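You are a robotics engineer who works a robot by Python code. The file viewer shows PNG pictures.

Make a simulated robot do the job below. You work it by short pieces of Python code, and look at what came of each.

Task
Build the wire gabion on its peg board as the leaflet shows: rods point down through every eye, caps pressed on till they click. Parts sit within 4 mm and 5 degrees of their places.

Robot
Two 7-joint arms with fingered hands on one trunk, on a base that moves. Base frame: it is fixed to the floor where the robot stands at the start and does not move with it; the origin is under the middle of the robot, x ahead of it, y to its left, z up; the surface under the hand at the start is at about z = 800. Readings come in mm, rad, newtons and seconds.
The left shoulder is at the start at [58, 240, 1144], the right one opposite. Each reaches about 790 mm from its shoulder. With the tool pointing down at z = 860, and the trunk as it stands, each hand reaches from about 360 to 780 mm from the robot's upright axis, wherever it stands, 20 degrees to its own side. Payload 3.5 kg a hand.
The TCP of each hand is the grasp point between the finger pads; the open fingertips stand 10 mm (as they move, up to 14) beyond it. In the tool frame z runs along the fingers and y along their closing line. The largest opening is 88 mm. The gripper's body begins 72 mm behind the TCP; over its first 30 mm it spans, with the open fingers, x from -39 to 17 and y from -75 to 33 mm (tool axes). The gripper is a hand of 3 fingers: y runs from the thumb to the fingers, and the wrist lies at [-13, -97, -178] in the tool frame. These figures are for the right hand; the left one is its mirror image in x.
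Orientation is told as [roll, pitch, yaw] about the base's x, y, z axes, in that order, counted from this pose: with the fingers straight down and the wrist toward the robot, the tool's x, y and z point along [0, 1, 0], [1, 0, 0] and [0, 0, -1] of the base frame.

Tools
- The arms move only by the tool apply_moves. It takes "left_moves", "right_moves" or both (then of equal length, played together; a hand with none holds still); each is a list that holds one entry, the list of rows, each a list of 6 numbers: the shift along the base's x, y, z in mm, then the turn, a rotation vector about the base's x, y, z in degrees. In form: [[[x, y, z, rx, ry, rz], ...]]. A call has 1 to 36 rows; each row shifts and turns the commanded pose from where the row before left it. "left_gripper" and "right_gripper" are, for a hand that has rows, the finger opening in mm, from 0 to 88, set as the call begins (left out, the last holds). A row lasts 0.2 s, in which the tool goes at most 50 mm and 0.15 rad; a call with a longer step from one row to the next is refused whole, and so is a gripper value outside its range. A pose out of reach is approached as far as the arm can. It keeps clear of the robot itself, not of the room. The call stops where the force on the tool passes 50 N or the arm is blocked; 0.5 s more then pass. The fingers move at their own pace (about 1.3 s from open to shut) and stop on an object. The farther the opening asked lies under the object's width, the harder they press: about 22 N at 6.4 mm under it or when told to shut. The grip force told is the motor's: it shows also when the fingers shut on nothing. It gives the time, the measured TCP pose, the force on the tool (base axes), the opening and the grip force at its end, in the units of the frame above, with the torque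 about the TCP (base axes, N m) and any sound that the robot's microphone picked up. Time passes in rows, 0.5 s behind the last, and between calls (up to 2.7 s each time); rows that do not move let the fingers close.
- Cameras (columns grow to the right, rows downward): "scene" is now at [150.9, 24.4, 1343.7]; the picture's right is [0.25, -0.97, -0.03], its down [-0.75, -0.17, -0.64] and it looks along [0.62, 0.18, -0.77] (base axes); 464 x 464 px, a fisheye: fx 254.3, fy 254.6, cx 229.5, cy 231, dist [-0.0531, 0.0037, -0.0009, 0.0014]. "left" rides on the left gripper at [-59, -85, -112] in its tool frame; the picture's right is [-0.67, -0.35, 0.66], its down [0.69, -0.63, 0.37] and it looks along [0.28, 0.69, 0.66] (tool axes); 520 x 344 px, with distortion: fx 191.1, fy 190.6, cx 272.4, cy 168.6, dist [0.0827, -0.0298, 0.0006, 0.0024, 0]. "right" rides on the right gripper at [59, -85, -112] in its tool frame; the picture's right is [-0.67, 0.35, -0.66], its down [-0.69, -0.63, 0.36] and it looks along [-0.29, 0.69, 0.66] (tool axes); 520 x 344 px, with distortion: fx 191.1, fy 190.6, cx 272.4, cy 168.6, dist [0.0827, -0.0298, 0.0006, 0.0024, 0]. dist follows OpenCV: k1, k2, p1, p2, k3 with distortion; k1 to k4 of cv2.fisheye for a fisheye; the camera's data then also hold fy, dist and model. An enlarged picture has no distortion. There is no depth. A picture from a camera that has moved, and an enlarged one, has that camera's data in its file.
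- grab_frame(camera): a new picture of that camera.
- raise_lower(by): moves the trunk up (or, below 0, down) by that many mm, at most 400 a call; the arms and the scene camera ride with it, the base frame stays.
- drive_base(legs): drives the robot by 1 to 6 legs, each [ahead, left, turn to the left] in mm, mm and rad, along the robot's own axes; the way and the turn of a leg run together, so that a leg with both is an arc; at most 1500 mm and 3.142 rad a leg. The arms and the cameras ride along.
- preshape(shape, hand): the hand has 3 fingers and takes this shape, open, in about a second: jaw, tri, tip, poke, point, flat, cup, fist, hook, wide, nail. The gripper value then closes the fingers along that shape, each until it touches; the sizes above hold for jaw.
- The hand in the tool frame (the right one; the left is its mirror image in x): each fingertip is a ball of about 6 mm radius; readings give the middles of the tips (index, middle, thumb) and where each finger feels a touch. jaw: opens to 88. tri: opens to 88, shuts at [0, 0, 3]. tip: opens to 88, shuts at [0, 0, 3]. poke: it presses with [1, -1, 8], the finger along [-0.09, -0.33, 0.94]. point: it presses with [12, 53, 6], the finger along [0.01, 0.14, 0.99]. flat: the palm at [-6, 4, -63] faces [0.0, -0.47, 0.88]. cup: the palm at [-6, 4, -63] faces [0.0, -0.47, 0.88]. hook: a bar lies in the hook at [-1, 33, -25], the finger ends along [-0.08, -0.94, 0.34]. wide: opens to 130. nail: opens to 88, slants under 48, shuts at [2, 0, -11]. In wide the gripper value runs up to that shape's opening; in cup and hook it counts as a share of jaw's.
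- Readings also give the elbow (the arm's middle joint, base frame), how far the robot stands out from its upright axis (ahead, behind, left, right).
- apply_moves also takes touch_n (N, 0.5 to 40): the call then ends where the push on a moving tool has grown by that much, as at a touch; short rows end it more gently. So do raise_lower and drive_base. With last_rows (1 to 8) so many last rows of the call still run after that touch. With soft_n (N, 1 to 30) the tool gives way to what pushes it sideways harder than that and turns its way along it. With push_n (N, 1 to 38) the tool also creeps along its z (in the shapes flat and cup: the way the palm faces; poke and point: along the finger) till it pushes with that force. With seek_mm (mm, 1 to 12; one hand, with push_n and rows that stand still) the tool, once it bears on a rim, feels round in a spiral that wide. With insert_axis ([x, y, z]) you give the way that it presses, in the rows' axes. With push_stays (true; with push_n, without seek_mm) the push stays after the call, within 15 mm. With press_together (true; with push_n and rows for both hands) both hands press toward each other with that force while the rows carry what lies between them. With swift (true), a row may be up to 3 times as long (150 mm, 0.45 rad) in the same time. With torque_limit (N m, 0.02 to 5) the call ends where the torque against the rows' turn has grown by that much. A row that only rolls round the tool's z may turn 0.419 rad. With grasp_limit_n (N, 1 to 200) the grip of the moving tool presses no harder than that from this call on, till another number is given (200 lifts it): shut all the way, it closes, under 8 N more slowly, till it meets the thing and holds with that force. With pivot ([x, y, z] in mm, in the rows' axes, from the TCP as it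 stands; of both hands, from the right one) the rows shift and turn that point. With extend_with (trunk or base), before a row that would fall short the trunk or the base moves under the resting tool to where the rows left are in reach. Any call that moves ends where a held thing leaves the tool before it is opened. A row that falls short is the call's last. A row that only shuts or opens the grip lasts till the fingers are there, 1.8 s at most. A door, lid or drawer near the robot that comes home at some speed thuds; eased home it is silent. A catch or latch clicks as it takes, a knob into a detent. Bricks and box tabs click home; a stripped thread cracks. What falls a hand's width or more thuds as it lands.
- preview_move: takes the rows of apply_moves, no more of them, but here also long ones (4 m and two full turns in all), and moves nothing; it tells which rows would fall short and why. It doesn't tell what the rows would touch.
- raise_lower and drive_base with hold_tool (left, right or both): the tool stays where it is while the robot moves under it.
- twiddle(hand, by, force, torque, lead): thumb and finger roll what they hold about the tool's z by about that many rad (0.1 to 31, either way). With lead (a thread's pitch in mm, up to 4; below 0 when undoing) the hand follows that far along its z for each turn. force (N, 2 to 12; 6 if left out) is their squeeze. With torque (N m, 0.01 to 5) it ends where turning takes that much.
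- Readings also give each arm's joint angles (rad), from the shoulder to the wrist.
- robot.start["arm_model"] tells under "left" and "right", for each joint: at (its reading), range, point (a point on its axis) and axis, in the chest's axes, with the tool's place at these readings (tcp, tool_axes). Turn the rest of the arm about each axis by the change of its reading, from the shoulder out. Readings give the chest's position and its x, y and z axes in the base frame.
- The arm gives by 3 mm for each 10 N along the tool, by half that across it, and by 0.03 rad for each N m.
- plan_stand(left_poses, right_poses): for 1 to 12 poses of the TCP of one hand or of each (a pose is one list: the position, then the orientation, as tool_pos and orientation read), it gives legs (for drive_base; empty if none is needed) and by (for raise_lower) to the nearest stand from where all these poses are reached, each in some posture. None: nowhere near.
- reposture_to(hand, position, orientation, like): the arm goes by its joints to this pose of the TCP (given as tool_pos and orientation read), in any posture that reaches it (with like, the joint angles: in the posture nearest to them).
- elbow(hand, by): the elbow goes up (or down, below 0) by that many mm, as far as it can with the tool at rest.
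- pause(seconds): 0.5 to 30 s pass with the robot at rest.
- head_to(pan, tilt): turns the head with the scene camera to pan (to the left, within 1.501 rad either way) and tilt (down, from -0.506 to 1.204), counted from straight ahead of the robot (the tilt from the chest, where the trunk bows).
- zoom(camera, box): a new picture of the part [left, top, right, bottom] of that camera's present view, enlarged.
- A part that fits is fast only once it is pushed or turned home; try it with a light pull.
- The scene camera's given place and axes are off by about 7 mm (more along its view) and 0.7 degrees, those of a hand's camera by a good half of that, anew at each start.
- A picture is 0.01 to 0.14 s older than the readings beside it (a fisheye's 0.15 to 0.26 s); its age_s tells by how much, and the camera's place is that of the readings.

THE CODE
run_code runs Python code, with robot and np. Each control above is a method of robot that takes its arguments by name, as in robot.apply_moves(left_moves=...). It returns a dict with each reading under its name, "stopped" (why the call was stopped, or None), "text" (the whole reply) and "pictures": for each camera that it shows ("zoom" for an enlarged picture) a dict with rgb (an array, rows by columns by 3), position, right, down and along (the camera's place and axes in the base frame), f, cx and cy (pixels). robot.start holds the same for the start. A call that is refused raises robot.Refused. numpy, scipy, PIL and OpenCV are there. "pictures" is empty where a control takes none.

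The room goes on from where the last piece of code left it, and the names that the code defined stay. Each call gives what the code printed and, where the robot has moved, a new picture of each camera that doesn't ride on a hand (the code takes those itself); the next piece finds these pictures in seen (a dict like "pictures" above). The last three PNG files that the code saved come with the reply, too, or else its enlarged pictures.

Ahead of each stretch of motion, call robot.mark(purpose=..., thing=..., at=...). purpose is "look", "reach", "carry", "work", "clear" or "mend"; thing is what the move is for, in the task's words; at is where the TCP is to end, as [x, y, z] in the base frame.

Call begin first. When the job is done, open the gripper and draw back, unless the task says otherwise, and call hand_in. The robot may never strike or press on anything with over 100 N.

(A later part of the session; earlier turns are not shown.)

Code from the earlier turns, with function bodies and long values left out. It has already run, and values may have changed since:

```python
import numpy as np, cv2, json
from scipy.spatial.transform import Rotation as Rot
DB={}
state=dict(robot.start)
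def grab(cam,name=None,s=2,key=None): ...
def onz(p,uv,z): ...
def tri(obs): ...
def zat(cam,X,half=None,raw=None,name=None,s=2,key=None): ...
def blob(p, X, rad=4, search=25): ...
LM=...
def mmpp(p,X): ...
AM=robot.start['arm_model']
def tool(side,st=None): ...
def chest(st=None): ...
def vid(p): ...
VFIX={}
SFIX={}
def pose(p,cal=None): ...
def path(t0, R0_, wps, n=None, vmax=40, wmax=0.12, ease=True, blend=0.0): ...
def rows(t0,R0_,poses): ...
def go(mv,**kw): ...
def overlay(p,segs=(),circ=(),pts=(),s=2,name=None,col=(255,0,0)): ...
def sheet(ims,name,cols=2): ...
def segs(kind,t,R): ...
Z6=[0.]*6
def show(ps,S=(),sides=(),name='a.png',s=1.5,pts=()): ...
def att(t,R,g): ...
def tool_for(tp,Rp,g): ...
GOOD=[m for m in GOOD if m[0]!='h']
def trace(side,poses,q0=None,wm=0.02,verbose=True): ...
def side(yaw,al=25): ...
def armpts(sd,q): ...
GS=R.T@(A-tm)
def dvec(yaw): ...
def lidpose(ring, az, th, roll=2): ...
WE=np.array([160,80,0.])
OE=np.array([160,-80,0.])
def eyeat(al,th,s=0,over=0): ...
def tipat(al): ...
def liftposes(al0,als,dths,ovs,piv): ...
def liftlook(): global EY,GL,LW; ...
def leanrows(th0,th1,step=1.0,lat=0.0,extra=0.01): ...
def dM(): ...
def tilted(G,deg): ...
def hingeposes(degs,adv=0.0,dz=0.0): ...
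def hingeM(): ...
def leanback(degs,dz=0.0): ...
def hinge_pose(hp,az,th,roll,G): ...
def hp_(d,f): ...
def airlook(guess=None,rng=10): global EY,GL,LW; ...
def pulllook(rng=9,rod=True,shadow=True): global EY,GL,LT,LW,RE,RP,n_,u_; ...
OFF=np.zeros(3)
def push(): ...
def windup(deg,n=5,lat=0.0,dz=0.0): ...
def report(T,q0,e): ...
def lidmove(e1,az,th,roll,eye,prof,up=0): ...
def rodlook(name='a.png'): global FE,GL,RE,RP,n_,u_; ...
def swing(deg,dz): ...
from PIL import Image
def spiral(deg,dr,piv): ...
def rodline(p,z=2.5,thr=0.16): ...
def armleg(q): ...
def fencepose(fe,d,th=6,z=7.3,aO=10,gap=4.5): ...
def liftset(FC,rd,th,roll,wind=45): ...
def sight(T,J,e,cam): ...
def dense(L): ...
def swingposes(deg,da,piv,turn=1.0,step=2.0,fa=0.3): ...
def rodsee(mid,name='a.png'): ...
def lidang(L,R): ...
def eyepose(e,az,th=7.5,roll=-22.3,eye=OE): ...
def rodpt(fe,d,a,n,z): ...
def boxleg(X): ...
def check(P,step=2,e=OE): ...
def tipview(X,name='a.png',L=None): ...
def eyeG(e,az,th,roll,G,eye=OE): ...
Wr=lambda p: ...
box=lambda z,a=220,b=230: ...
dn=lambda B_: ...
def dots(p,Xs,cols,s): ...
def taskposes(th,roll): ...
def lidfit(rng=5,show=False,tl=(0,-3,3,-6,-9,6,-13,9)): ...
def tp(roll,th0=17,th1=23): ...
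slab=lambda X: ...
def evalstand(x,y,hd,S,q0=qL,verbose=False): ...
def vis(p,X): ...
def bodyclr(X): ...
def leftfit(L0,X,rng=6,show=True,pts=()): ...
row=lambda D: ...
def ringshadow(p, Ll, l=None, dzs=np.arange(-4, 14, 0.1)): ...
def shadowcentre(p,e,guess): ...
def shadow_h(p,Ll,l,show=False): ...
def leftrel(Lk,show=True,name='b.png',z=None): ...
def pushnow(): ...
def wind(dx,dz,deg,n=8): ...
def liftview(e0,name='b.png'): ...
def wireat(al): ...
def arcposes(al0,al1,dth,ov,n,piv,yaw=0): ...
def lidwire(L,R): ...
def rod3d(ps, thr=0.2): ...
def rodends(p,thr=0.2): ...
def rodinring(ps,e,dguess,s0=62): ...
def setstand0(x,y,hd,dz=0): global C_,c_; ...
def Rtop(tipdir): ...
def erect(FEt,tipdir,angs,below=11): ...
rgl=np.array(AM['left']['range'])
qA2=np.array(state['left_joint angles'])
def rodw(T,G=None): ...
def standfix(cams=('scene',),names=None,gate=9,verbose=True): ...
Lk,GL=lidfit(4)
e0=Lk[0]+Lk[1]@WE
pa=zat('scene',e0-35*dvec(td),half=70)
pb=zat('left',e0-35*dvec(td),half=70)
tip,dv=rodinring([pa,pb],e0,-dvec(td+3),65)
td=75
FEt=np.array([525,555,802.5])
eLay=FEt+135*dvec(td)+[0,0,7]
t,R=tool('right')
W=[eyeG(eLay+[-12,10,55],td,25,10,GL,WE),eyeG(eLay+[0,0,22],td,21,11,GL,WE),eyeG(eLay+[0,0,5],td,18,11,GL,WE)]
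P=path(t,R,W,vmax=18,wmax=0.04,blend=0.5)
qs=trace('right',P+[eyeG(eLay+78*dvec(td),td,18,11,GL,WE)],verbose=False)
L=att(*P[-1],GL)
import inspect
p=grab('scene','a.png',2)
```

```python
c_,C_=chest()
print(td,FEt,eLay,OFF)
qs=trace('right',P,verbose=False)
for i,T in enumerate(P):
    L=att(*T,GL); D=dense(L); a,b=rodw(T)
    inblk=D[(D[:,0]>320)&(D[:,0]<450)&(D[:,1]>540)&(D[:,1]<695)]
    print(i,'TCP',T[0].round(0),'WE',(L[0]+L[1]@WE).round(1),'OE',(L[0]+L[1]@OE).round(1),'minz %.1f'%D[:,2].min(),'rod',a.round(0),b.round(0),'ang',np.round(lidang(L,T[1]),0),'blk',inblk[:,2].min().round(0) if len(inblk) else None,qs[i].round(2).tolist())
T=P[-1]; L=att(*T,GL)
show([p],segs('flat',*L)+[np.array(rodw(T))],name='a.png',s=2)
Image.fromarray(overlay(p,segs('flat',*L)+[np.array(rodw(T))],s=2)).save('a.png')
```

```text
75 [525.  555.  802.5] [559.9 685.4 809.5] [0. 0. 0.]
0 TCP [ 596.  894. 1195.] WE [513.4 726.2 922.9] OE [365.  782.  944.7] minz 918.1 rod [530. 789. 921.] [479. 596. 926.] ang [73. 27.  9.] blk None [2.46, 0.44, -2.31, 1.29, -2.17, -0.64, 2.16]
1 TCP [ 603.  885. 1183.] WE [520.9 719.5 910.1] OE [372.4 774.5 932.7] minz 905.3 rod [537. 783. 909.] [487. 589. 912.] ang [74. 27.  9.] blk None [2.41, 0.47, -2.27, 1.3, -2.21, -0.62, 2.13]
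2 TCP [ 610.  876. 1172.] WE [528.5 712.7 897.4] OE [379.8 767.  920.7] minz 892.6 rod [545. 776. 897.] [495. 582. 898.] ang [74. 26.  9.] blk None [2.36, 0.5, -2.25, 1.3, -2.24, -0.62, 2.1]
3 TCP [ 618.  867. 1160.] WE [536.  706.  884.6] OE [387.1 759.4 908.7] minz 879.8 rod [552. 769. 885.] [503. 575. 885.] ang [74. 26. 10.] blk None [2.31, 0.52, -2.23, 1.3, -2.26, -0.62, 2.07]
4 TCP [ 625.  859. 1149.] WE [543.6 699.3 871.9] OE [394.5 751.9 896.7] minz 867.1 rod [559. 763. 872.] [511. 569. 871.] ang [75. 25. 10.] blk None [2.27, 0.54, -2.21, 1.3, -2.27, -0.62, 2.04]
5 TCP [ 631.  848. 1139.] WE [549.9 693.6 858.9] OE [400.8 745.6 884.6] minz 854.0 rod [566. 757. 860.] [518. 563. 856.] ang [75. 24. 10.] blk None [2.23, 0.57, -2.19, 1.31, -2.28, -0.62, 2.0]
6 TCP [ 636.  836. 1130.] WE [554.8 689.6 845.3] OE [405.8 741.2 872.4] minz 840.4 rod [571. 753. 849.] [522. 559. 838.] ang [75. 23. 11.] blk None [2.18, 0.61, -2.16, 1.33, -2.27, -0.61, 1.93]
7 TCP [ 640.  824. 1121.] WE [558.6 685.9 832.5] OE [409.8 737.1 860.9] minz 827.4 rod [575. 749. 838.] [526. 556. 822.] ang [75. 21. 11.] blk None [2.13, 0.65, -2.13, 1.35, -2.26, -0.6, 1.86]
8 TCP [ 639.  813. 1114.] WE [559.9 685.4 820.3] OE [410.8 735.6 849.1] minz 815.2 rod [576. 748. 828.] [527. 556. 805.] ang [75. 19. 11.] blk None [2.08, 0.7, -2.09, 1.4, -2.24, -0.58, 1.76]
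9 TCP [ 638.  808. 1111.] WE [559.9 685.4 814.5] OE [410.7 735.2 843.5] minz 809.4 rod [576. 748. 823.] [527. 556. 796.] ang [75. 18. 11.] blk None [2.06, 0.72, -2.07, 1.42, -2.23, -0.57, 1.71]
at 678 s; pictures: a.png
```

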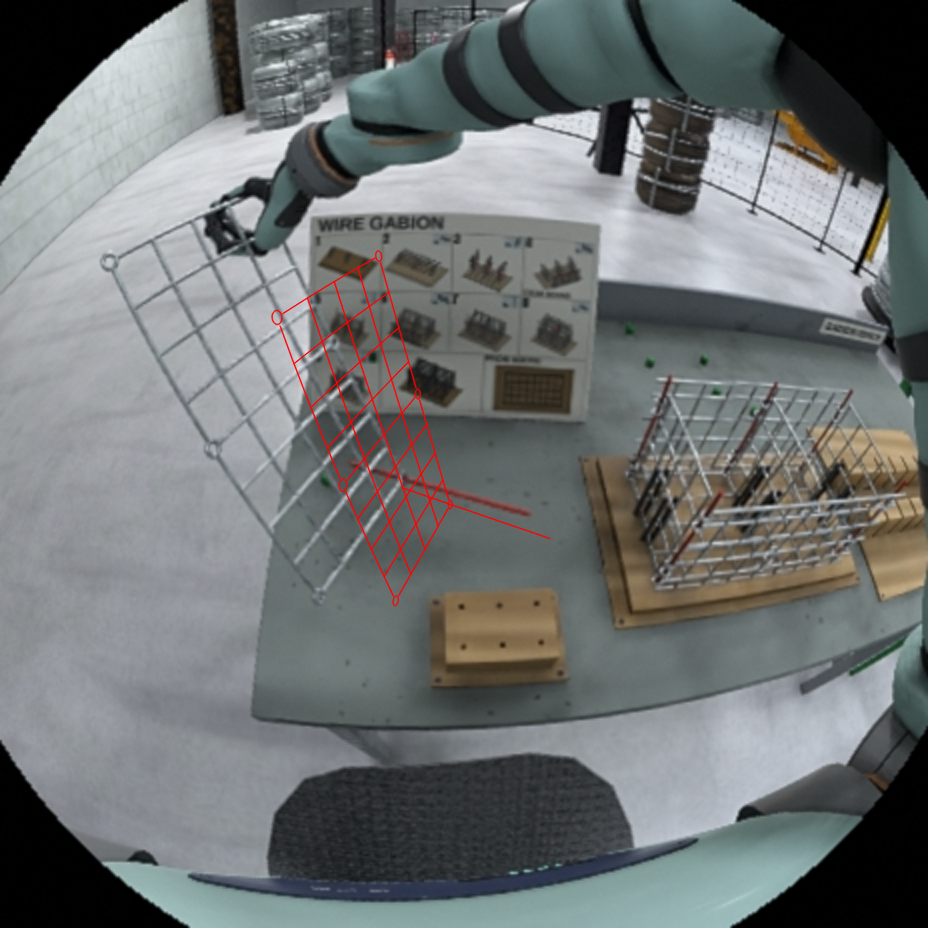

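```python
robot.mark(purpose='mend',thing='fallen rod: lay it on the table',at=P[-1][0].tolist())
t,R=tool('right')
r=go({'right_moves':[rows(t,R,P)+[Z6]]})
Lk,G=lidfit(show=True)
raw=grab('scene'); z1=zat('scene',eLay-40*dvec(75),half=60,raw=raw); 
pr=grab('right'); z2=zat('right',eLay,half=45,raw=pr)
pl=grab('left'); z3=zat('left',eLay,half=45,raw=pl)
show([z1,z2,z3],name='a.png',s=1.5)
```

```text
stopped: None clock 681.3
right [637.0, 805.5, 1109.2] [-123.47, 64.86, 131.61] F [-0.4, -0.9, -2.2] M [0.19, -0.32, -0.01] w 7.7 g 22.3 q [2.115, 0.707, -2.155, 1.438, -2.093, -0.614, 1.648] elb [431.3, 417.5, 1296.3]
  > right_touch: [[7.6, 19.3, -58.6], [-10.6, 22.9, -58.5], [2.0, -18.6, -38.0]]
  > right joints allow a turn about the tool's z of: [1.222, -0.873]
OE [413.5 728.  841.1] WE [563.8 681.  812.9] az,th,roll [76.  18.1 10.7] grip rot [-19.9  -1.4  -8.7] score 0.22
at 681 s; pictures: scene, b.png, a.png
```

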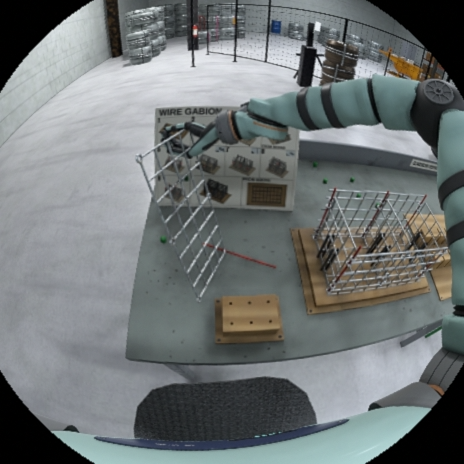

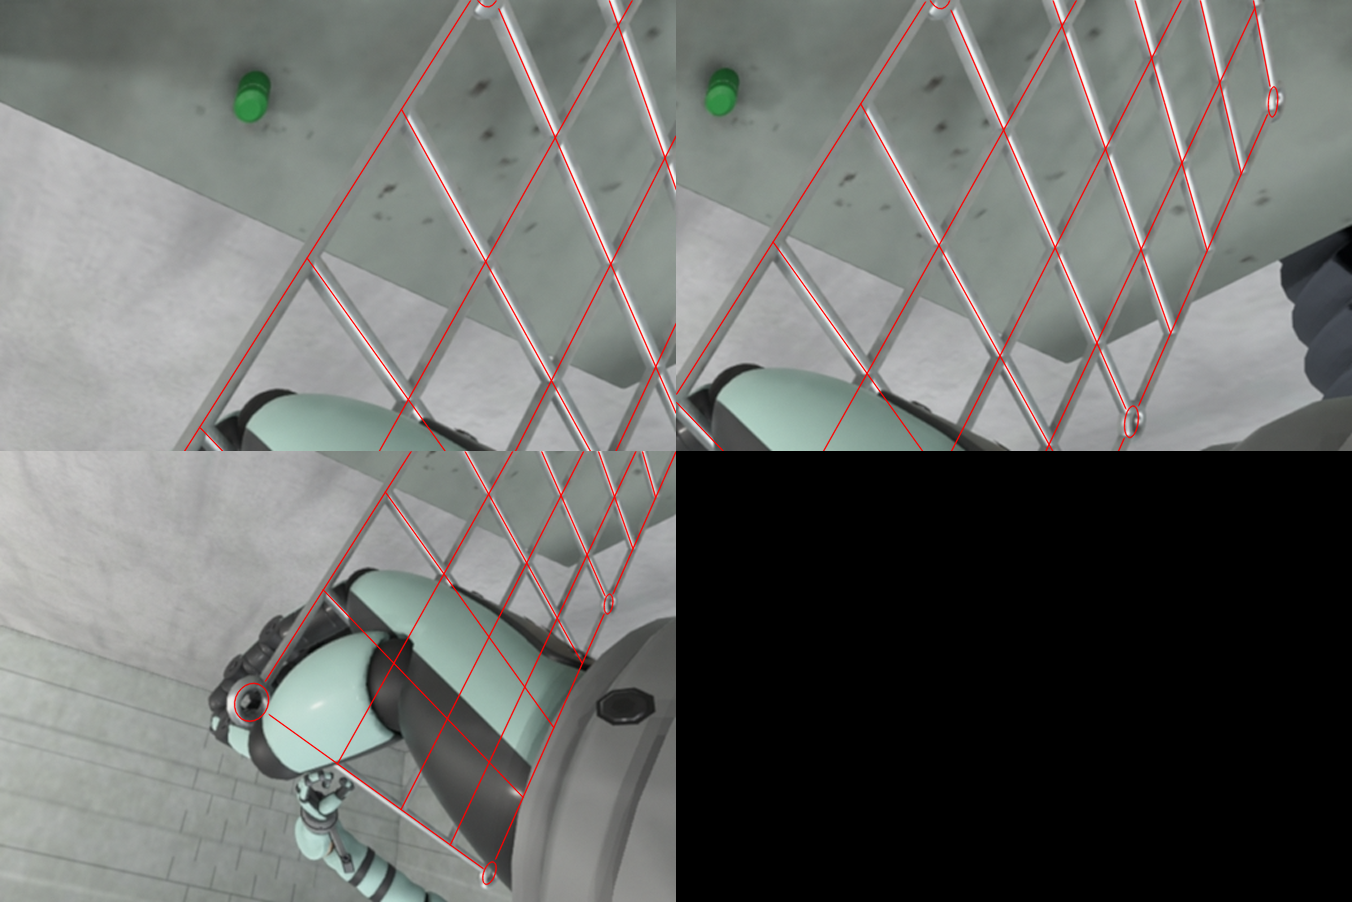

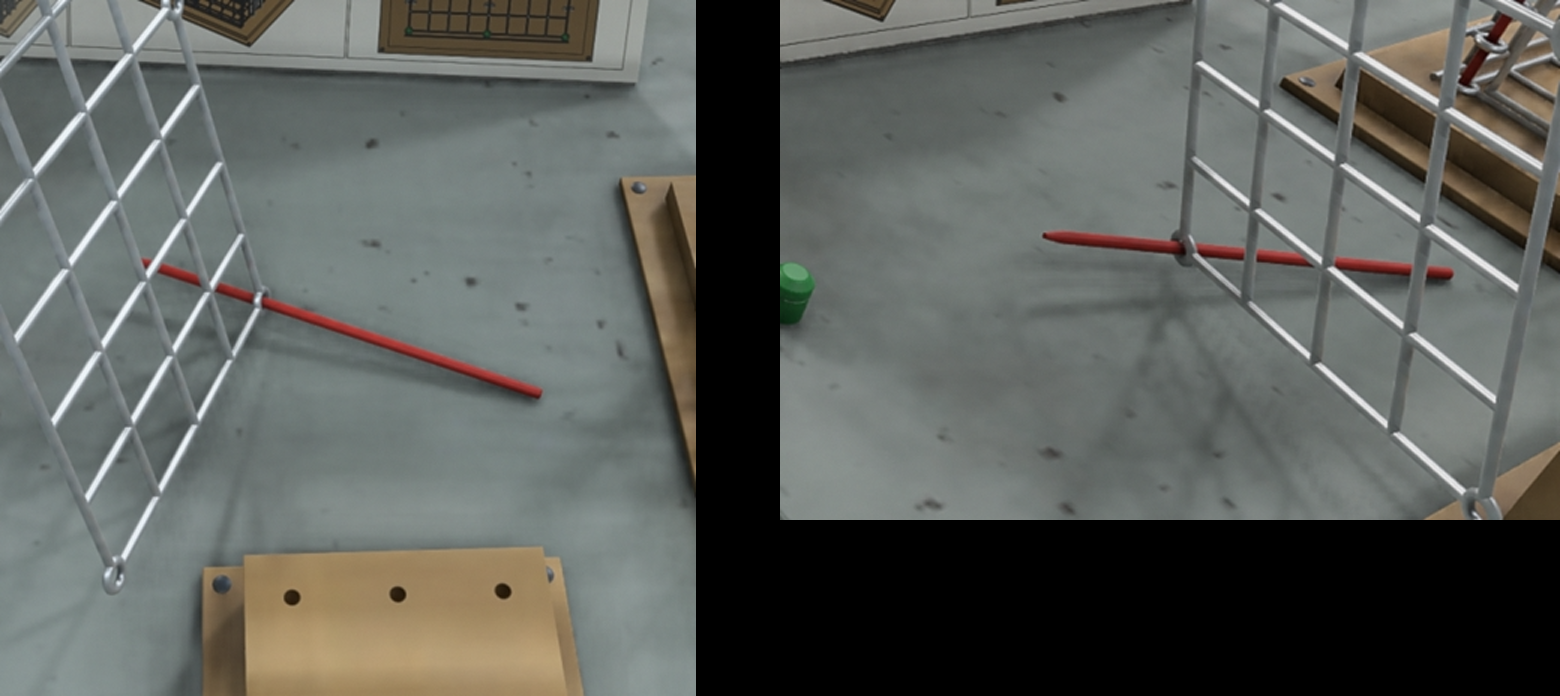

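```python
zs=[zat('scene',Lk[0]+Lk[1]@WE,half=20,raw=raw),zat('left',Lk[0]+Lk[1]@WE,half=20,raw=pl)]
e1=rodends(z1); e3=rodends(z3); print(e1,e3)
for i in range(2):
    for j in range(2):
        print(i,j,tri([(z1,e1[i]),(z3,e3[j])]))
show(zs,segs('flat',*Lk),name='a.png',s=1.5)
```

```text
(array([ 95.5, 174.5]), array([359.9, 262.4])) (array([175.9, 156.6]), array([447.2, 182.3]))
0 0 (array([581. , 741. , 816.4]), array([0.9, 0.9]))
0 1 (array([481.4, 725.5, 910.8]), array([25.1, 25.1]))
1 0 (array([673.3, 526.2, 646.2]), array([45.1, 45.1]))
1 1 (array([525.9, 553.6, 803. ]), array([1.1, 1.1]))
at 681 s; pictures: a.png
```

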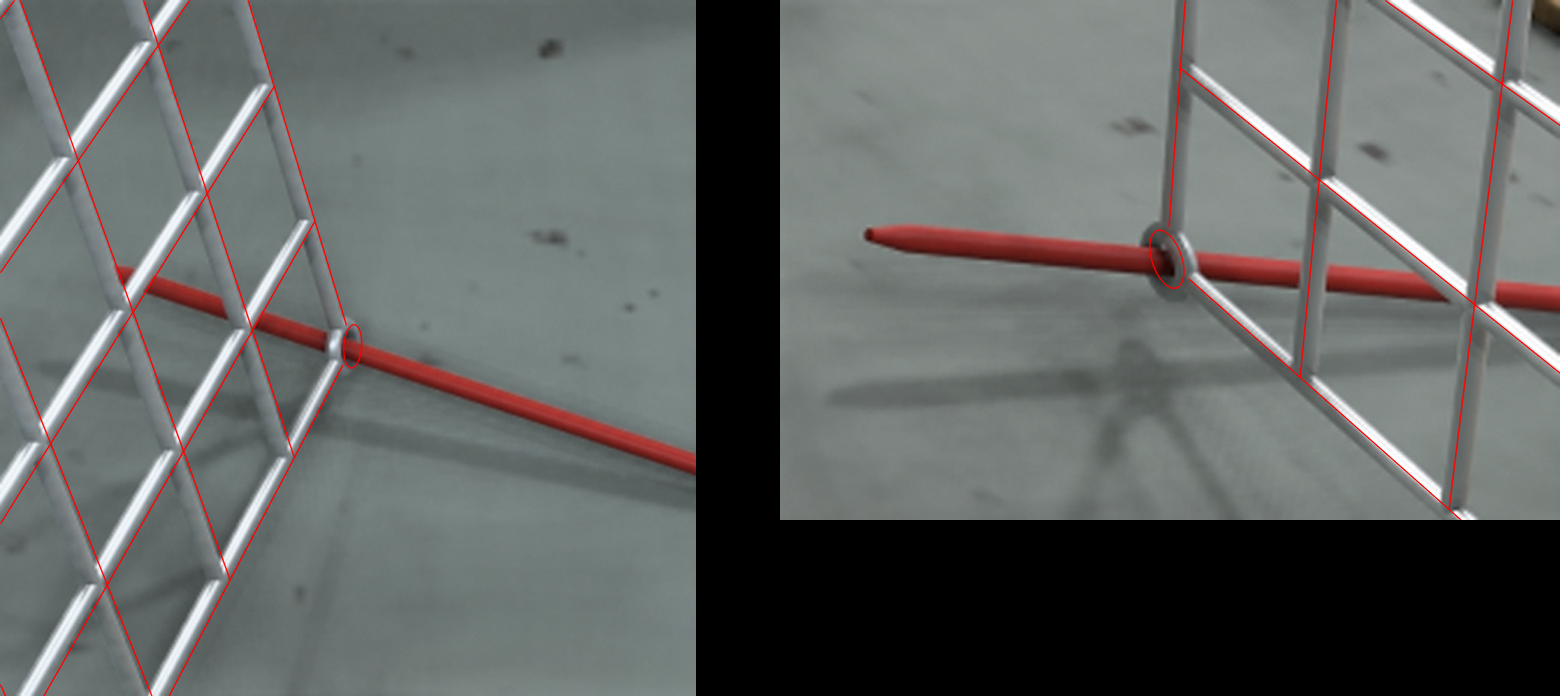

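```python
GL=G
e0=Lk[0]+Lk[1]@WE; t,R=tool('right'); az0,th0,ro0=lidang(Lk,R); print(e0,az0,th0,ro0)
T0=eyeG(e0,az0,th0,ro0,GL,WE); print(T0[0]-t,np.degrees(Rot.from_matrix(T0[1]@R.T).as_rotvec()))
dv=dvec(73.6)
P=[eyeG(e0+s*dv+[0,0,dz],az0,th_,ro0,GL,WE) for s,dz,th_ in[(26,7,15),(56,2,15),(82,-2,16)]]
qs=trace('right',P)
print(np.round(rows(t,R,P),1))
```

```text
[563.8 681.  812.9] 75.95037992562193 18.055401645169212 10.668366746388154
[-0.  0.  0.] [0. 0. 0.]
[ 640.  815. 1123.] [-129.   63.  127.] [2.08, 0.69, -2.09, 1.4, -2.09, -0.61, 1.63] err 0.000 [ 438.  420. 1287.]
[ 649.  844. 1118.] [-129.   63.  127.] [2.05, 0.59, -2.08, 1.27, -2.11, -0.62, 1.68] err 0.000 [ 442.  448. 1275.]
[ 658.  874. 1112.] [-127.   64.  128.] [2.04, 0.48, -2.1, 1.12, -2.14, -0.65, 1.79] err 0.001 [ 441.  482. 1262.]
[[ 3.5  9.4 14.   3.  -0.7  0. ]
 [ 8.5 28.8 -5.   0.   0.   0. ]
 [ 8.6 30.1 -6.2 -1.   0.2  0. ]]
at 681 s; pictures: none, as the robot has not moved
```

```python
robot.mark(purpose='mend',thing='fallen rod: draw the lid off it',at=P[-1][0].tolist())
r=go({'right_moves':[rows(t,R,P)+[Z6]]})
raw=grab('scene'); z1=zat('scene',eLay-20*dvec(75),half=60,raw=raw)
pl=grab('left'); z3=zat('left',eLay,half=55,raw=pl)
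show([z1,z3],name='a.png',s=1.5)
e1=rodends(z1); e3=rodends(z3)
for i in range(2): print(tri([(z1,e1[i]),(z3,e3[i])]))
L=att(*tool('right'),GL); print(L[0]+L[1]@WE)
```

```text
stopped: None clock 682.7
right [657.5, 874.1, 1111.5] [-127.71, 63.71, 127.65] F [-1.0, 0.4, -3.3] M [0.19, -0.31, -0.01] w 7.7 g 22.1 q [2.065, 0.483, -2.128, 1.141, -2.077, -0.653, 1.752] elb [438.0, 477.6, 1265.1]
  > right_touch: [[8.7, 20.5, -59.3], [-10.6, 23.0, -58.0], [2.7, -19.7, -38.4]]
  > right joints allow a turn about the tool's z of: [0.873, -0.873]
(array([ 460.4,  743.4, 1002.6]), array([5.3, 5.3]))
(array([692.7, 580.5, 611.3]), array([27., 27.]))
[587.6 760.5 810.1]
at 683 s; pictures: scene, a.png
```

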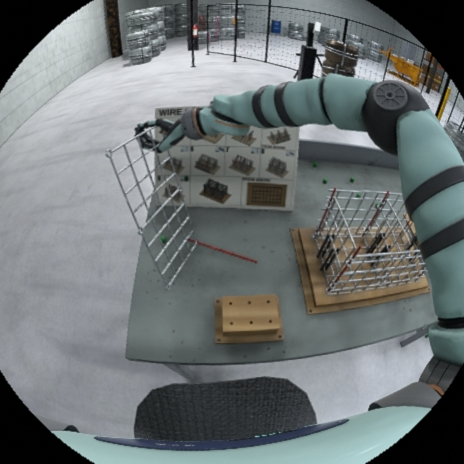

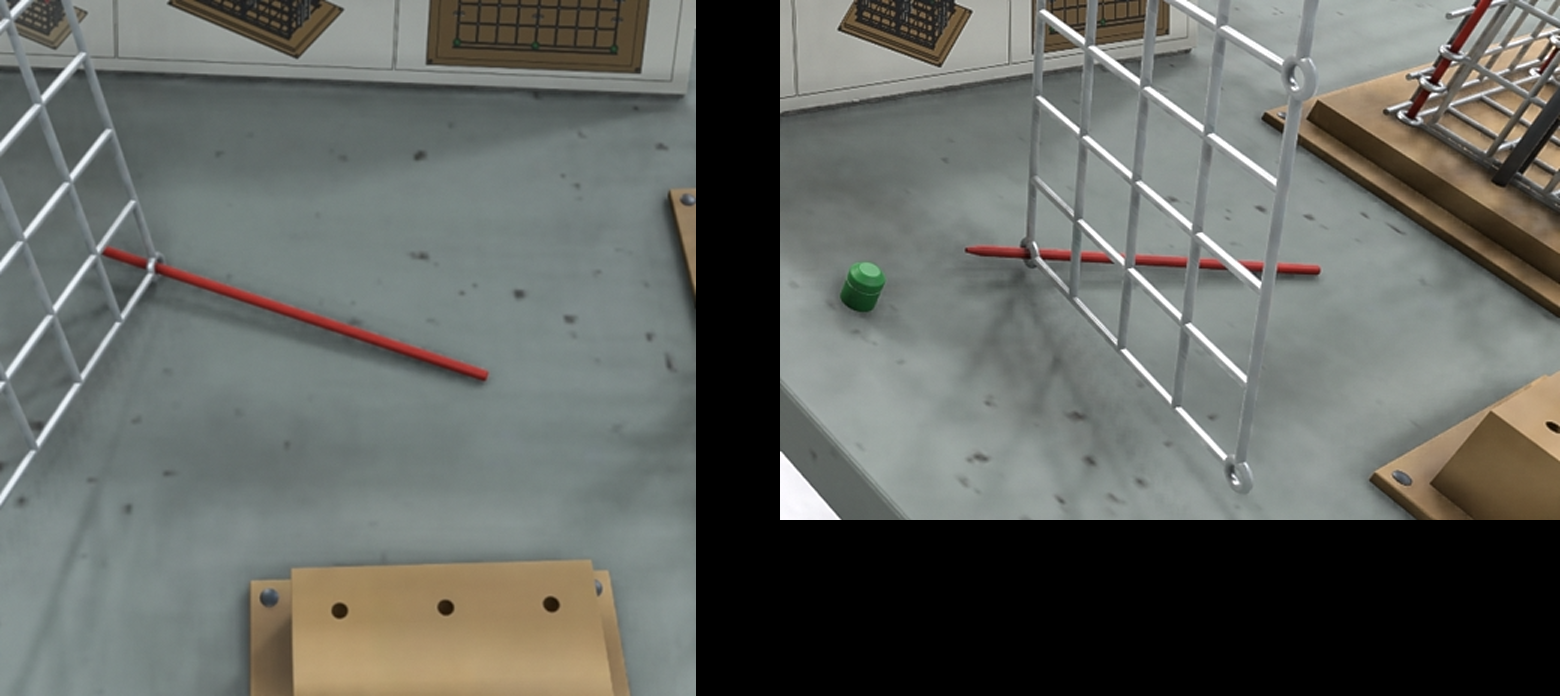

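```python
for i in range(2): print(tri([(z1,e1[i]),(z3,e3[1-i])]))
Lk,G=lidfit()
print(LM['c6'])
```

```text
(array([587.5, 785.4, 801.9]), array([11.8, 11.8]))
(array([484.8, 620.8, 950. ]), array([31.1, 31.1]))
OE [438.7 806.9 837.9] WE [589.2 760.4 809.7] az,th,roll [75.7 15.7 10.5] grip rot [-19.7  -1.3  -8.7] score 0.26
[591.8 851.2 807.9]
at 683 s; pictures: 6364_zoom.png, 6365_zoom.png, 6366_zoom.png
```

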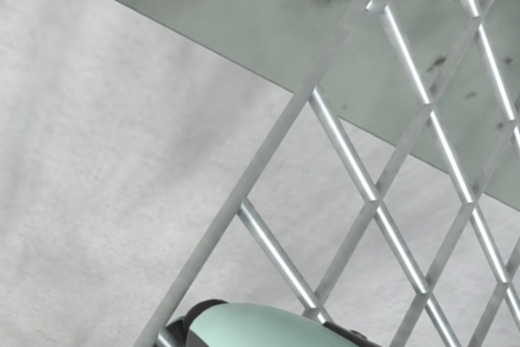

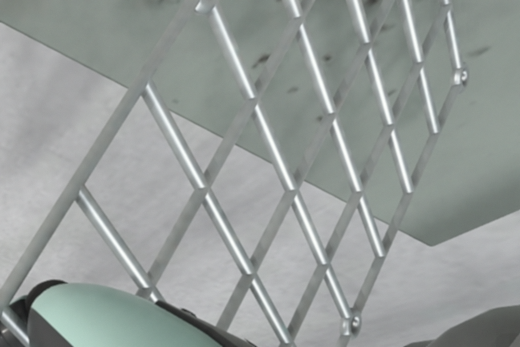

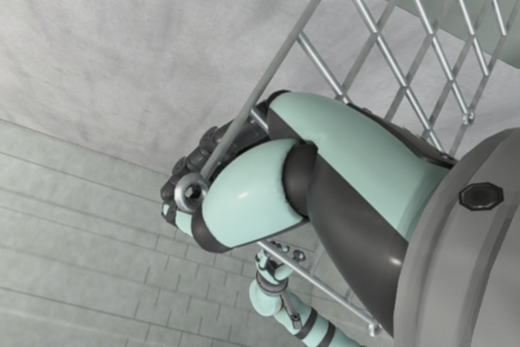

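```python
fe=tri([(z1,np.array([487,376])/1.5),(z3,np.array([1320-780,270])/1.5)]); print(fe)
tp=tri([(z1,np.array([98,248])/1.5),(z3,np.array([966-780,250])/1.5)]); print(tp)
rg_=tri([(z1,np.array([154,268])/1.5),(z3,np.array([1031-780,252])/1.5)]); print(rg_)
print(np.linalg.norm(fe[0]-rg_[0]),np.linalg.norm(fe[0]-tp[0]))
```

```text
(array([539.8, 600. , 802.3]), array([1.1, 1.1]))
(array([597.9, 789.1, 808.3]), array([0.5, 0.5]))
(array([586. , 759.9, 810.5]), array([0.6, 0.6]))
166.6822637216901 197.9216653898736
at 683 s; pictures: none, as the robot has not moved
```

```python
t,R=tool('right'); D=49*dvec(72)+[0,0,2]
robot.mark(purpose='mend',thing='fallen rod: draw the lid off it',at=(t+D).tolist())
r=go({'right_moves':[[row(D),Z6]]})
raw=grab('scene'); z1=zat('scene',eLay+40*dvec(75),half=60,raw=raw)
pl=grab('left'); z3=zat('left',eLay+50*dvec(75),half=55,raw=pl)
show([z1,z3],name='a.png',s=1.5)
L=att(*tool('right'),GL); print(L[0]+L[1]@WE)
```

```text
stopped: None clock 683.7
right [673.7, 920.6, 1113.7] [-127.83, 63.6, 127.65] F [1.0, -0.1, -2.9] M [0.17, -0.25, 0.0] w 7.9 g 21.9 q [2.033, 0.274, -2.18, 0.812, -2.101, -0.756, 1.97] elb [429.2, 536.0, 1239.5]
  > right_touch: [[7.9, 20.8, -59.4], [-9.9, 22.7, -58.3], [1.3, -19.0, -38.6]]
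  > right joints allow a turn about the tool's z of: [0.349, -0.873]
[603.8 807.5 812.1]
at 684 s; pictures: scene, a.png
```

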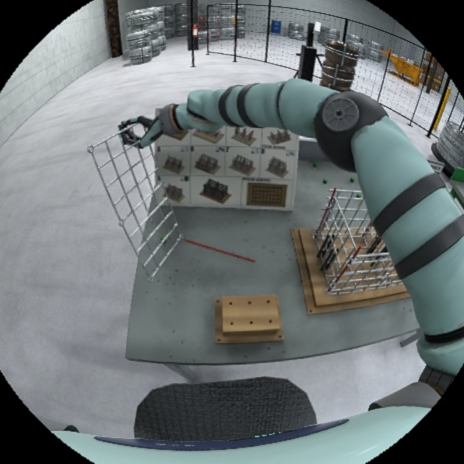

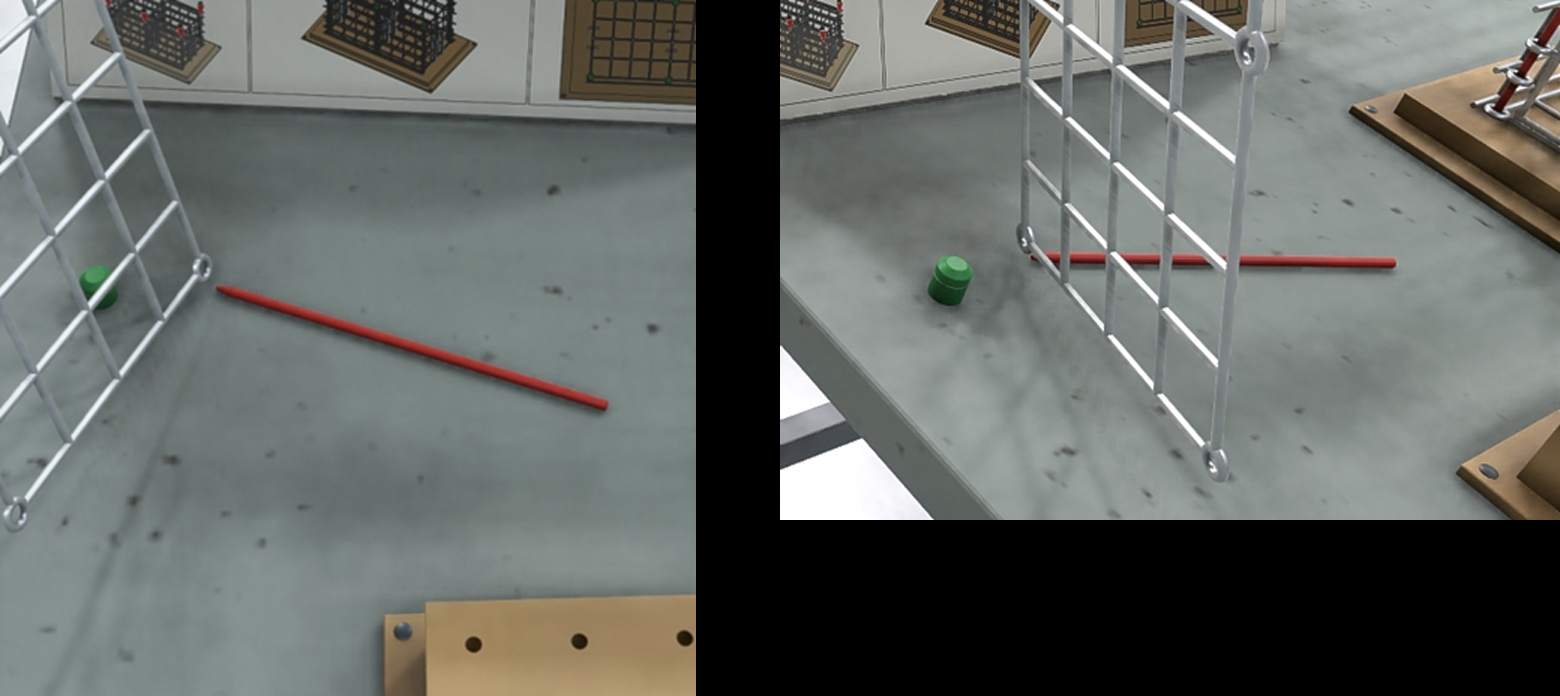

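```python
a,b,uu=rodline(z1,802.5); print(a,b,np.degrees(np.arctan2(uu[1],uu[0])),np.linalg.norm(b-a))
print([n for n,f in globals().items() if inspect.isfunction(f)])
print('GL',GL[0],'\n',np.round(GL[1],3)); print(WE,OE)
np.set_printoptions(precision=1,suppress=True)
for uu_ in(-160,-120,-80,0,80,120,160):
    print(uu_,[ (GL[0]+GL[1]@np.array([uu_,vv,0.])).round(1).tolist() for vv in(-80,-40,0,40,80)])
print(state['right_fingertips'],state['right_touch'])
print({k:np.round(v,1).tolist() for k,v in LM.items()})
```

```text
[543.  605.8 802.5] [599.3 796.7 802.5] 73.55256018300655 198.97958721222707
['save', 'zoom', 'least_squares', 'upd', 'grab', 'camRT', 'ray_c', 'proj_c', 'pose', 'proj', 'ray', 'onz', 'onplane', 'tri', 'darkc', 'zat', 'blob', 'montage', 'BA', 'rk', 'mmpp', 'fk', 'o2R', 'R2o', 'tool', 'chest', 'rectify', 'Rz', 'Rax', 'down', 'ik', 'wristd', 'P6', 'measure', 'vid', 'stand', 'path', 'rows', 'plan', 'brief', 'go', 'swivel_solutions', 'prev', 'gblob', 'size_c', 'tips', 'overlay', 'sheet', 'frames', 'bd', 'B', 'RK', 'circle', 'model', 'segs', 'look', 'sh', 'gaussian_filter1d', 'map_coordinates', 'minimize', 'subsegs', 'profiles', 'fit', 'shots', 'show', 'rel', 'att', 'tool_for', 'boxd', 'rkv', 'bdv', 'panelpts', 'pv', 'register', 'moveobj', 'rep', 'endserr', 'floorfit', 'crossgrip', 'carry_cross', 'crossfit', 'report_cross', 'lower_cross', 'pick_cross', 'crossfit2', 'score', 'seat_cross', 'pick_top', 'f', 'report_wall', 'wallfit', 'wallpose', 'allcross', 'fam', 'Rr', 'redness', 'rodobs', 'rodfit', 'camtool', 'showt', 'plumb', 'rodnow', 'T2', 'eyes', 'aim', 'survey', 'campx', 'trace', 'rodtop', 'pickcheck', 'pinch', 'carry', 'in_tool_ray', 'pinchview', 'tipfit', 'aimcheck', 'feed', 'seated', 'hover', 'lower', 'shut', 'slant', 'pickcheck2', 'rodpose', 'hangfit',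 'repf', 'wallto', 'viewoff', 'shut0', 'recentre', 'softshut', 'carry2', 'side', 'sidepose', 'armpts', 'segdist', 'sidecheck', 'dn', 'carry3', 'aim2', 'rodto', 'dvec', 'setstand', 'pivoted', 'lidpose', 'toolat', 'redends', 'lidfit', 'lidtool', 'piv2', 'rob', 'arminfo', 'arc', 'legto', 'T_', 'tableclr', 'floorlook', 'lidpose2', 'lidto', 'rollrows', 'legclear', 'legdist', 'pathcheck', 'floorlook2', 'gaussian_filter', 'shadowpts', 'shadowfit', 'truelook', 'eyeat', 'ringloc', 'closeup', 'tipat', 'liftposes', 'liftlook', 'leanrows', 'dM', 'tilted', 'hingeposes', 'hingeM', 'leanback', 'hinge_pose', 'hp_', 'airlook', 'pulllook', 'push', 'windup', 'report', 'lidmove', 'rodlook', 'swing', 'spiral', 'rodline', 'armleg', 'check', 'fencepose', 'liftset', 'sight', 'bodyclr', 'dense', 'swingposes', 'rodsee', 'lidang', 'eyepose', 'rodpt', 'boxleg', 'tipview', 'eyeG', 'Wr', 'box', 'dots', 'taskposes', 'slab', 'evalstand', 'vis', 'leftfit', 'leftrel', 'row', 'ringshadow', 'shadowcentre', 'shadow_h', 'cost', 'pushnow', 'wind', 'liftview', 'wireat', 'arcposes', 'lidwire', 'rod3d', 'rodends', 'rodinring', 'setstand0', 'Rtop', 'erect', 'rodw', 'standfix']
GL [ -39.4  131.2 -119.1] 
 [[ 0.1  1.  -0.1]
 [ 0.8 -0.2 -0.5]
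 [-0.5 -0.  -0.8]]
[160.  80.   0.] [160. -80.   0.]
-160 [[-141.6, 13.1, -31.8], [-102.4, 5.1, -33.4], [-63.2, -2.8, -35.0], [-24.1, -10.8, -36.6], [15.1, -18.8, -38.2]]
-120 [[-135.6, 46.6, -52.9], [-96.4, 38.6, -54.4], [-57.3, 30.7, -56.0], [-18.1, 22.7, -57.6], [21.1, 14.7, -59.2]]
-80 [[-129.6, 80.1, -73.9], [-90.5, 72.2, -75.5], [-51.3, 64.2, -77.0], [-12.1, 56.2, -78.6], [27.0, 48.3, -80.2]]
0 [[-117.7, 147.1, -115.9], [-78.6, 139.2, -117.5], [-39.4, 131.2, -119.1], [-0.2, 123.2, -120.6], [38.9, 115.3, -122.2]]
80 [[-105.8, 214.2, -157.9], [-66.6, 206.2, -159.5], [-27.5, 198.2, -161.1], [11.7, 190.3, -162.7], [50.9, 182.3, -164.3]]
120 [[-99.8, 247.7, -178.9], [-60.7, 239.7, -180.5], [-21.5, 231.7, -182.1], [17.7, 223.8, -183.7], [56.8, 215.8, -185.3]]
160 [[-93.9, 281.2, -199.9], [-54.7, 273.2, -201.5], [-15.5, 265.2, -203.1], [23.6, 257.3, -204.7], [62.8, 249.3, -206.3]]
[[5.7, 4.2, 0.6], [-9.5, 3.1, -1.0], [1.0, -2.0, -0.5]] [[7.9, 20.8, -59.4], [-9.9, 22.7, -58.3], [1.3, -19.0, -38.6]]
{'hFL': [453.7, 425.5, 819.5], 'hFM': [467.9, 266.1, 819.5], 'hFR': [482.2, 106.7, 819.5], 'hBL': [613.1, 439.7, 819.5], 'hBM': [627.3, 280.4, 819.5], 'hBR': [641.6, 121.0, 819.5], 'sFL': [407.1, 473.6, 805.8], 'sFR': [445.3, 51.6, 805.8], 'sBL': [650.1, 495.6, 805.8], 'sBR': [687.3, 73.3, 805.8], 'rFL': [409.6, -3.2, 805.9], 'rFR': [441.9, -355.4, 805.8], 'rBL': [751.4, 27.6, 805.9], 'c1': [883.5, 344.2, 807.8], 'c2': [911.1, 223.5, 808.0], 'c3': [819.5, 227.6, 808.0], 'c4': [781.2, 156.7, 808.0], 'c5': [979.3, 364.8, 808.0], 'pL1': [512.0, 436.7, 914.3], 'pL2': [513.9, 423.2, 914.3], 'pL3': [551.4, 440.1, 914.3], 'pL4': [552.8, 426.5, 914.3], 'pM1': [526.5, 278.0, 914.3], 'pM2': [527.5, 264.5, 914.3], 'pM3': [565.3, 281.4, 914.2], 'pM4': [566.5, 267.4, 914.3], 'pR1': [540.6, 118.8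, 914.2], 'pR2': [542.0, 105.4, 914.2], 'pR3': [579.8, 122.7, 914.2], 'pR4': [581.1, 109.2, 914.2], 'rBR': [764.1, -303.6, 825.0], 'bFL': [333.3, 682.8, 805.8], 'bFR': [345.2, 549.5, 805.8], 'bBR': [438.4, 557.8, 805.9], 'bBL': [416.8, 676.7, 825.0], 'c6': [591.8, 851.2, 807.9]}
at 684 s; pictures: none, as the robot has not moved
```

```python
FEt=a.copy(); td=73.55
print(np.round(AM['right']['range'],2).tolist()); print(np.round(AM['left']['range'],2).tolist())
zb=zat('scene',[385,616,850],half=45,raw=raw); zl=zat('left',[385,616,850],half=50,raw=pl)
show([zb,zl],name='a.png',s=1.5)
```

```text
[[-1.15, 2.97], [-0.4, 2.57], [-2.57, 2.57], [0.03, 2.51], [-2.86, 2.86], [-2.86, 2.86], [-3.0, 3.0]]
[[-1.15, 2.97], [-0.4, 2.57], [-2.57, 2.57], [0.03, 2.51], [-2.86, 2.86], [-2.86, 2.86], [-3.0, 3.0]]
at 684 s; pictures: a.png
```

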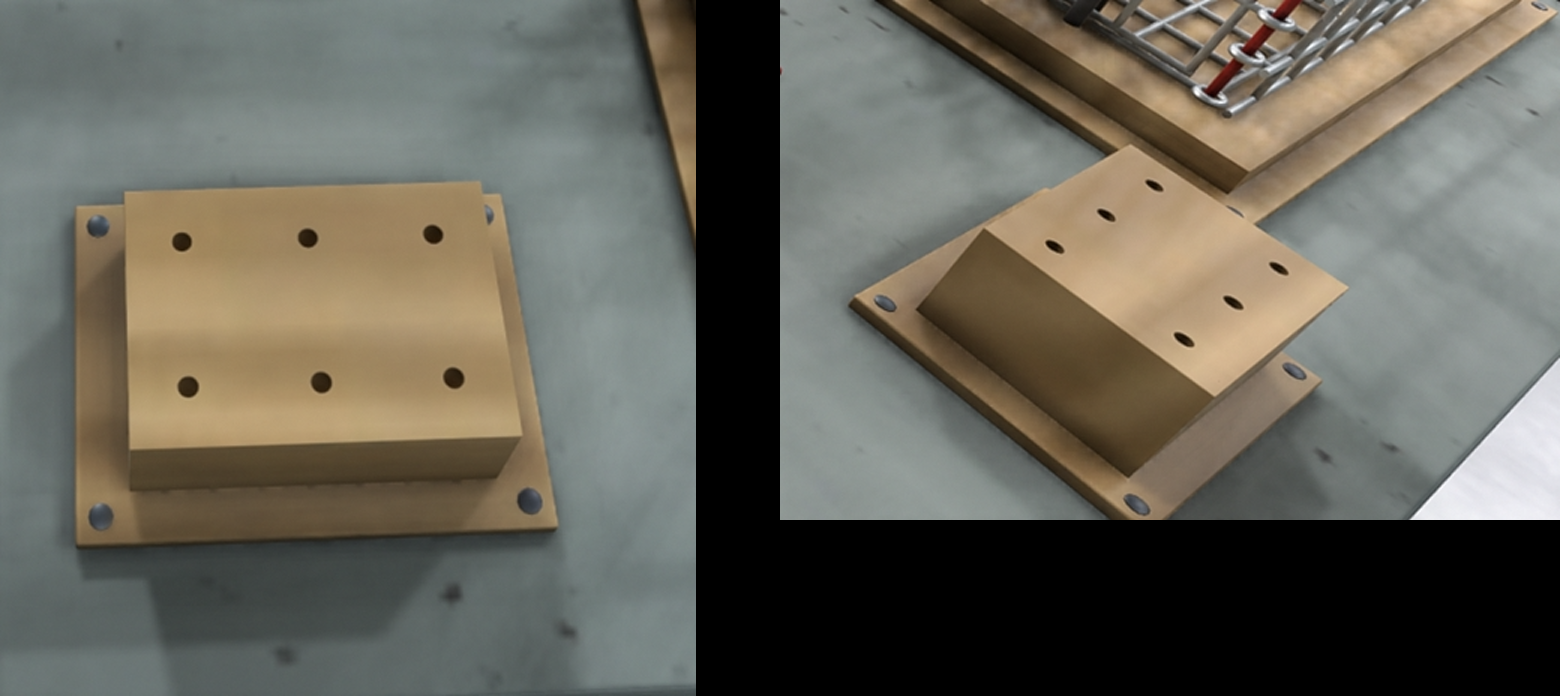

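```python
cs=[((125,192),(987,228)),((481,181),(1130,144)),((521,435),(1349,287)),((129,450),(1215,396))]
BT=np.array([tri([(zb,np.array(s_)/1.5),(zl,(np.array(l_)-[780,0])/1.5)])[0] for s_,l_ in cs]); print(BT,BT.mean(0),[np.linalg.norm(BT[i]-BT[i-1]).round(1) for i in range(4)],np.degrees(np.arctan2(*(BT[0]-BT[1])[1::-1])))
KC=BT.mean(0)
def onblock(az,th,up=88,dv=0,dz=0,hw=56):
    # lid pivoting about the block's edge on the side away from the hand
    _,Rl=lidpose([0,0,0],az,th,0); piv=KC-hw*dvec(az)+dv*dvec(az-90)+[0,0,dz]
    n=Rl[:,2]*np.sign(Rl[2,2] if abs(Rl[2,2])>1e-6 else 1)
    return piv+2*n-Rl@[up,0,0],Rl
for st in[(50.1,642.2,9.2),(-30,700,5),(-30,800,5),(0,560,5)]:
    setstand0(*st); print(st)
    Ps=[tool_for(*onblock(95,th),GL) for th in(20,30,45,60,75,90)]
    trace('right',path(*tool('right'),Ps[:1])[::3]+Ps)
c_,C_=chest()
```

```text
[[419.6 681.  850.3]
 [430.6 565.7 849.8]
 [351.1 559.4 850.6]
 [340.6 674.3 850.3]] [385.5 620.1 850.2] [np.float64(79.3), np.float64(115.8), np.float64(79.8), np.float64(115.3)] 95.48596170606214
(50.1, 642.2, 9.2)
[ 661.  908. 1112.] [-128.   64.  128.] [2.03, 0.33, -2.14, 0.93, -2.12, -0.71, 1.88] err 0.000 [ 438.  518. 1249.]
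[ 583.  832. 1099.] [-132.   68.  133.] [2.06, 0.68, -2.06, 1.52, -2.16, -0.57, 1.51] err 0.002 [ 442.  420. 1286.]
[ 504.  755. 1087.] [-135.   71.  137.] [2.09, 0.95, -2.1, 1.92, -2.24, -0.53, 1.31] err 0.001 [ 423.  342. 1302.]
[ 439.  692. 1077.] [-137.   74.  141.] [2.15, 1.15, -2.22, 2.18, -2.37, -0.55, 1.23] err 0.000 [ 393.  287. 1313.]
[ 439.  692. 1077.] [-137.   74.  141.] [2.15, 1.15, -2.22, 2.18, -2.38, -0.55, 1.23] err 0.000 [ 393.  287. 1312.]
[ 436.  729. 1052.] [-99.  78. 179.] [2.25, 0.95, -2.26, 2.13, -2.37, -0.43, 1.31] err 0.001 [ 405.  347. 1337.]
[ 432.  776. 1003.] [ -41.   72. -126.] [2.38, 0.6, -2.34, 2.0, -2.35, -0.39, 1.5] err 0.001 [ 398.  455. 1361.]
[429. 808. 945.] [ -22.   59. -108.] [2.46, 0.23, -2.44, 1.8, -2.36, -0.49, 1.82] err 0.002 [ 365.  563. 1352.]
[428. 824. 880.] [ -14.   45. -101.] [2.46, -0.11, -2.55, 1.55, -2.45, -0.67, 2.21] err 0.002 [ 331.  639. 1304.]
[428. 823. 812.] [ -9.  31. -98.] [2.27, -0.27, -2.57, 1.25, -2.83, -0.89, 2.74] err 0.003 [ 335.  663. 1234.]
(-30, 700, 5)
[ 661.  908. 1112.] [-128.   64.  128.] [1.82, 0.09, -2.18, 0.21, -2.24, -1.08, 2.3] err 0.117 [ 341.  595. 1164.]
[ 583.  832. 1099.] [-132.   68.  133.] [1.97, 0.56, -2.11, 1.07, -2.27, -0.98, 1.87] err 0.002 [ 357.  477. 1251.]
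[ 504.  755. 1087.] [-135.   71.  137.] [2.03, 0.87, -2.15, 1.53, -2.35, -0.94, 1.63] err 0.001 [ 334.  392. 1285.]
[ 439.  692. 1077.] [-137.   74.  141.] [2.09, 1.09, -2.24, 1.8, -2.47, -0.96, 1.53] err 0.001 [ 302.  334. 1299.]
[ 439.  692. 1077.] [-137.   74.  141.] [2.09, 1.09, -2.23, 1.8, -2.48, -0.95, 1.53] err 0.000 [ 302.  334. 1299.]
[ 436.  729. 1052.] [-99.  78. 179.] [2.18, 0.92, -2.3, 1.79, -2.52, -0.82, 1.59] err 0.001 [ 314.  382. 1320.]
[ 432.  776. 1003.] [ -41.   72. -126.] [2.28, 0.63, -2.4, 1.71, -2.55, -0.72, 1.73] err 0.001 [ 320.  472. 1337.]
[429. 808. 945.] [ -22.   59. -108.] [2.32, 0.31, -2.5, 1.57, -2.57, -0.72, 1.94] err 0.001 [ 311.  566. 1325.]
[428. 824. 880.] [ -14.   45. -101.] [2.27, 0.04, -2.57, 1.35, -2.72, -0.82, 2.28] err 0.002 [ 299.  632. 1281.]
[428. 823. 812.] [ -9.  31. -98.] [2.01, -0.1, -2.57, 0.95, -2.86, -1.21, 2.66] err 0.152 [ 310.  648. 1194.]
(-30, 800, 5)
[ 661.  908. 1112.] [-128.   64.  128.] [1.87, 0.41, -2.17, 0.56, -2.18, -1.22, 2.17] err 0.003 [ 363.  612. 1206.]
[ 583.  832. 1099.] [-132.   68.  133.] [1.98, 0.8, -2.17, 1.23, -2.27, -1.1, 1.82] err 0.002 [ 345.  506. 1266.]
[ 504.  755. 1087.] [-135.   71.  137.] [2.03, 1.09, -2.23, 1.58, -2.42, -1.12, 1.68] err 0.001 [ 306.  430. 1286.]
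[ 439.  692. 1077.] [-137.   74.  141.] [2.07, 1.32, -2.3, 1.78, -2.59, -1.2, 1.63] err 0.001 [ 262.  375. 1290.]
[ 439.  692. 1077.] [-137.   74.  141.] [2.05, 1.33, -2.28, 1.78, -2.6, -1.19, 1.65] err 0.000 [ 262.  374. 1288.]
[ 436.  729. 1052.] [-99.  78. 179.] [2.16, 1.19, -2.36, 1.82, -2.7, -1.0, 1.67] err 0.001 [ 279.  409. 1310.]
[ 432.  776. 1003.] [ -41.   72. -126.] [2.27, 0.9, -2.48, 1.83, -2.73, -0.79, 1.72] err 0.001 [ 305.  489. 1338.]
[429. 808. 945.] [ -22.   59. -108.] [2.31, 0.58, -2.57, 1.77, -2.73, -0.67, 1.82] err 0.001 [ 318.  585. 1341.]
[428. 824. 880.] [ -14.   45. -101.] [2.22, 0.36, -2.57, 1.62, -2.86, -0.7, 2.08] err 0.087 [ 330.  645. 1301.]
[428. 823. 812.] [ -9.  31. -98.] [1.99, 0.18, -2.57, 1.21, -2.86, -1.14, 2.42] err 0.320 [ 346.  675. 1217.]
(0, 560, 5)
[ 661.  908. 1112.] [-128.   64.  128.] [1.9, -0.17, -2.19, 0.2, -2.38, -0.57, 2.27] err 0.426 [ 328.  524. 1159.]
[ 583.  832. 1099.] [-132.   68.  133.] [1.97, 0.2, -2.04, 0.76, -2.33, -0.86, 2.01] err 0.001 [ 372.  442. 1221.]
[ 504.  755. 1087.] [-135.   71.  137.] [2.04, 0.56, -2.01, 1.43, -2.34, -0.67, 1.63] err 0.002 [ 380.  344. 1272.]
[ 439.  692. 1077.] [-137.   74.  141.] [2.07, 0.78, -2.05, 1.78, -2.37, -0.62, 1.43] err 0.001 [ 368.  283. 1294.]
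[ 439.  692. 1077.] [-137.   74.  141.] [2.08, 0.77, -2.07, 1.78, -2.34, -0.63, 1.41] err 0.000 [ 367.  285. 1296.]
[ 436.  729. 1052.] [-99.  78. 179.] [2.21, 0.58, -2.17, 1.69, -2.34, -0.61, 1.55] err 0.001 [ 360.  348. 1319.]
[ 432.  776. 1003.] [ -41.   72. -126.] [2.33, 0.26, -2.31, 1.48, -2.38, -0.67, 1.85] err 0.001 [ 334.  445. 1323.]
[429. 808. 945.] [ -22.   59. -108.] [2.34, -0.05, -2.44, 1.19, -2.47, -0.84, 2.24] err 0.002 [ 305.  521. 1285.]
[428. 824. 880.] [ -14.   45. -101.] [2.16, -0.3, -2.54, 0.76, -2.66, -1.15, 2.69] err 0.004 [ 291.  561. 1204.]
[428. 823. 812.] [ -9.  31. -98.] [1.91, -0.4, -2.57, 0.49, -2.86, -1.29, 2.88] err 0.185 [ 287.  562. 1132.]
at 684 s; pictures: none, as the robot has not moved
```

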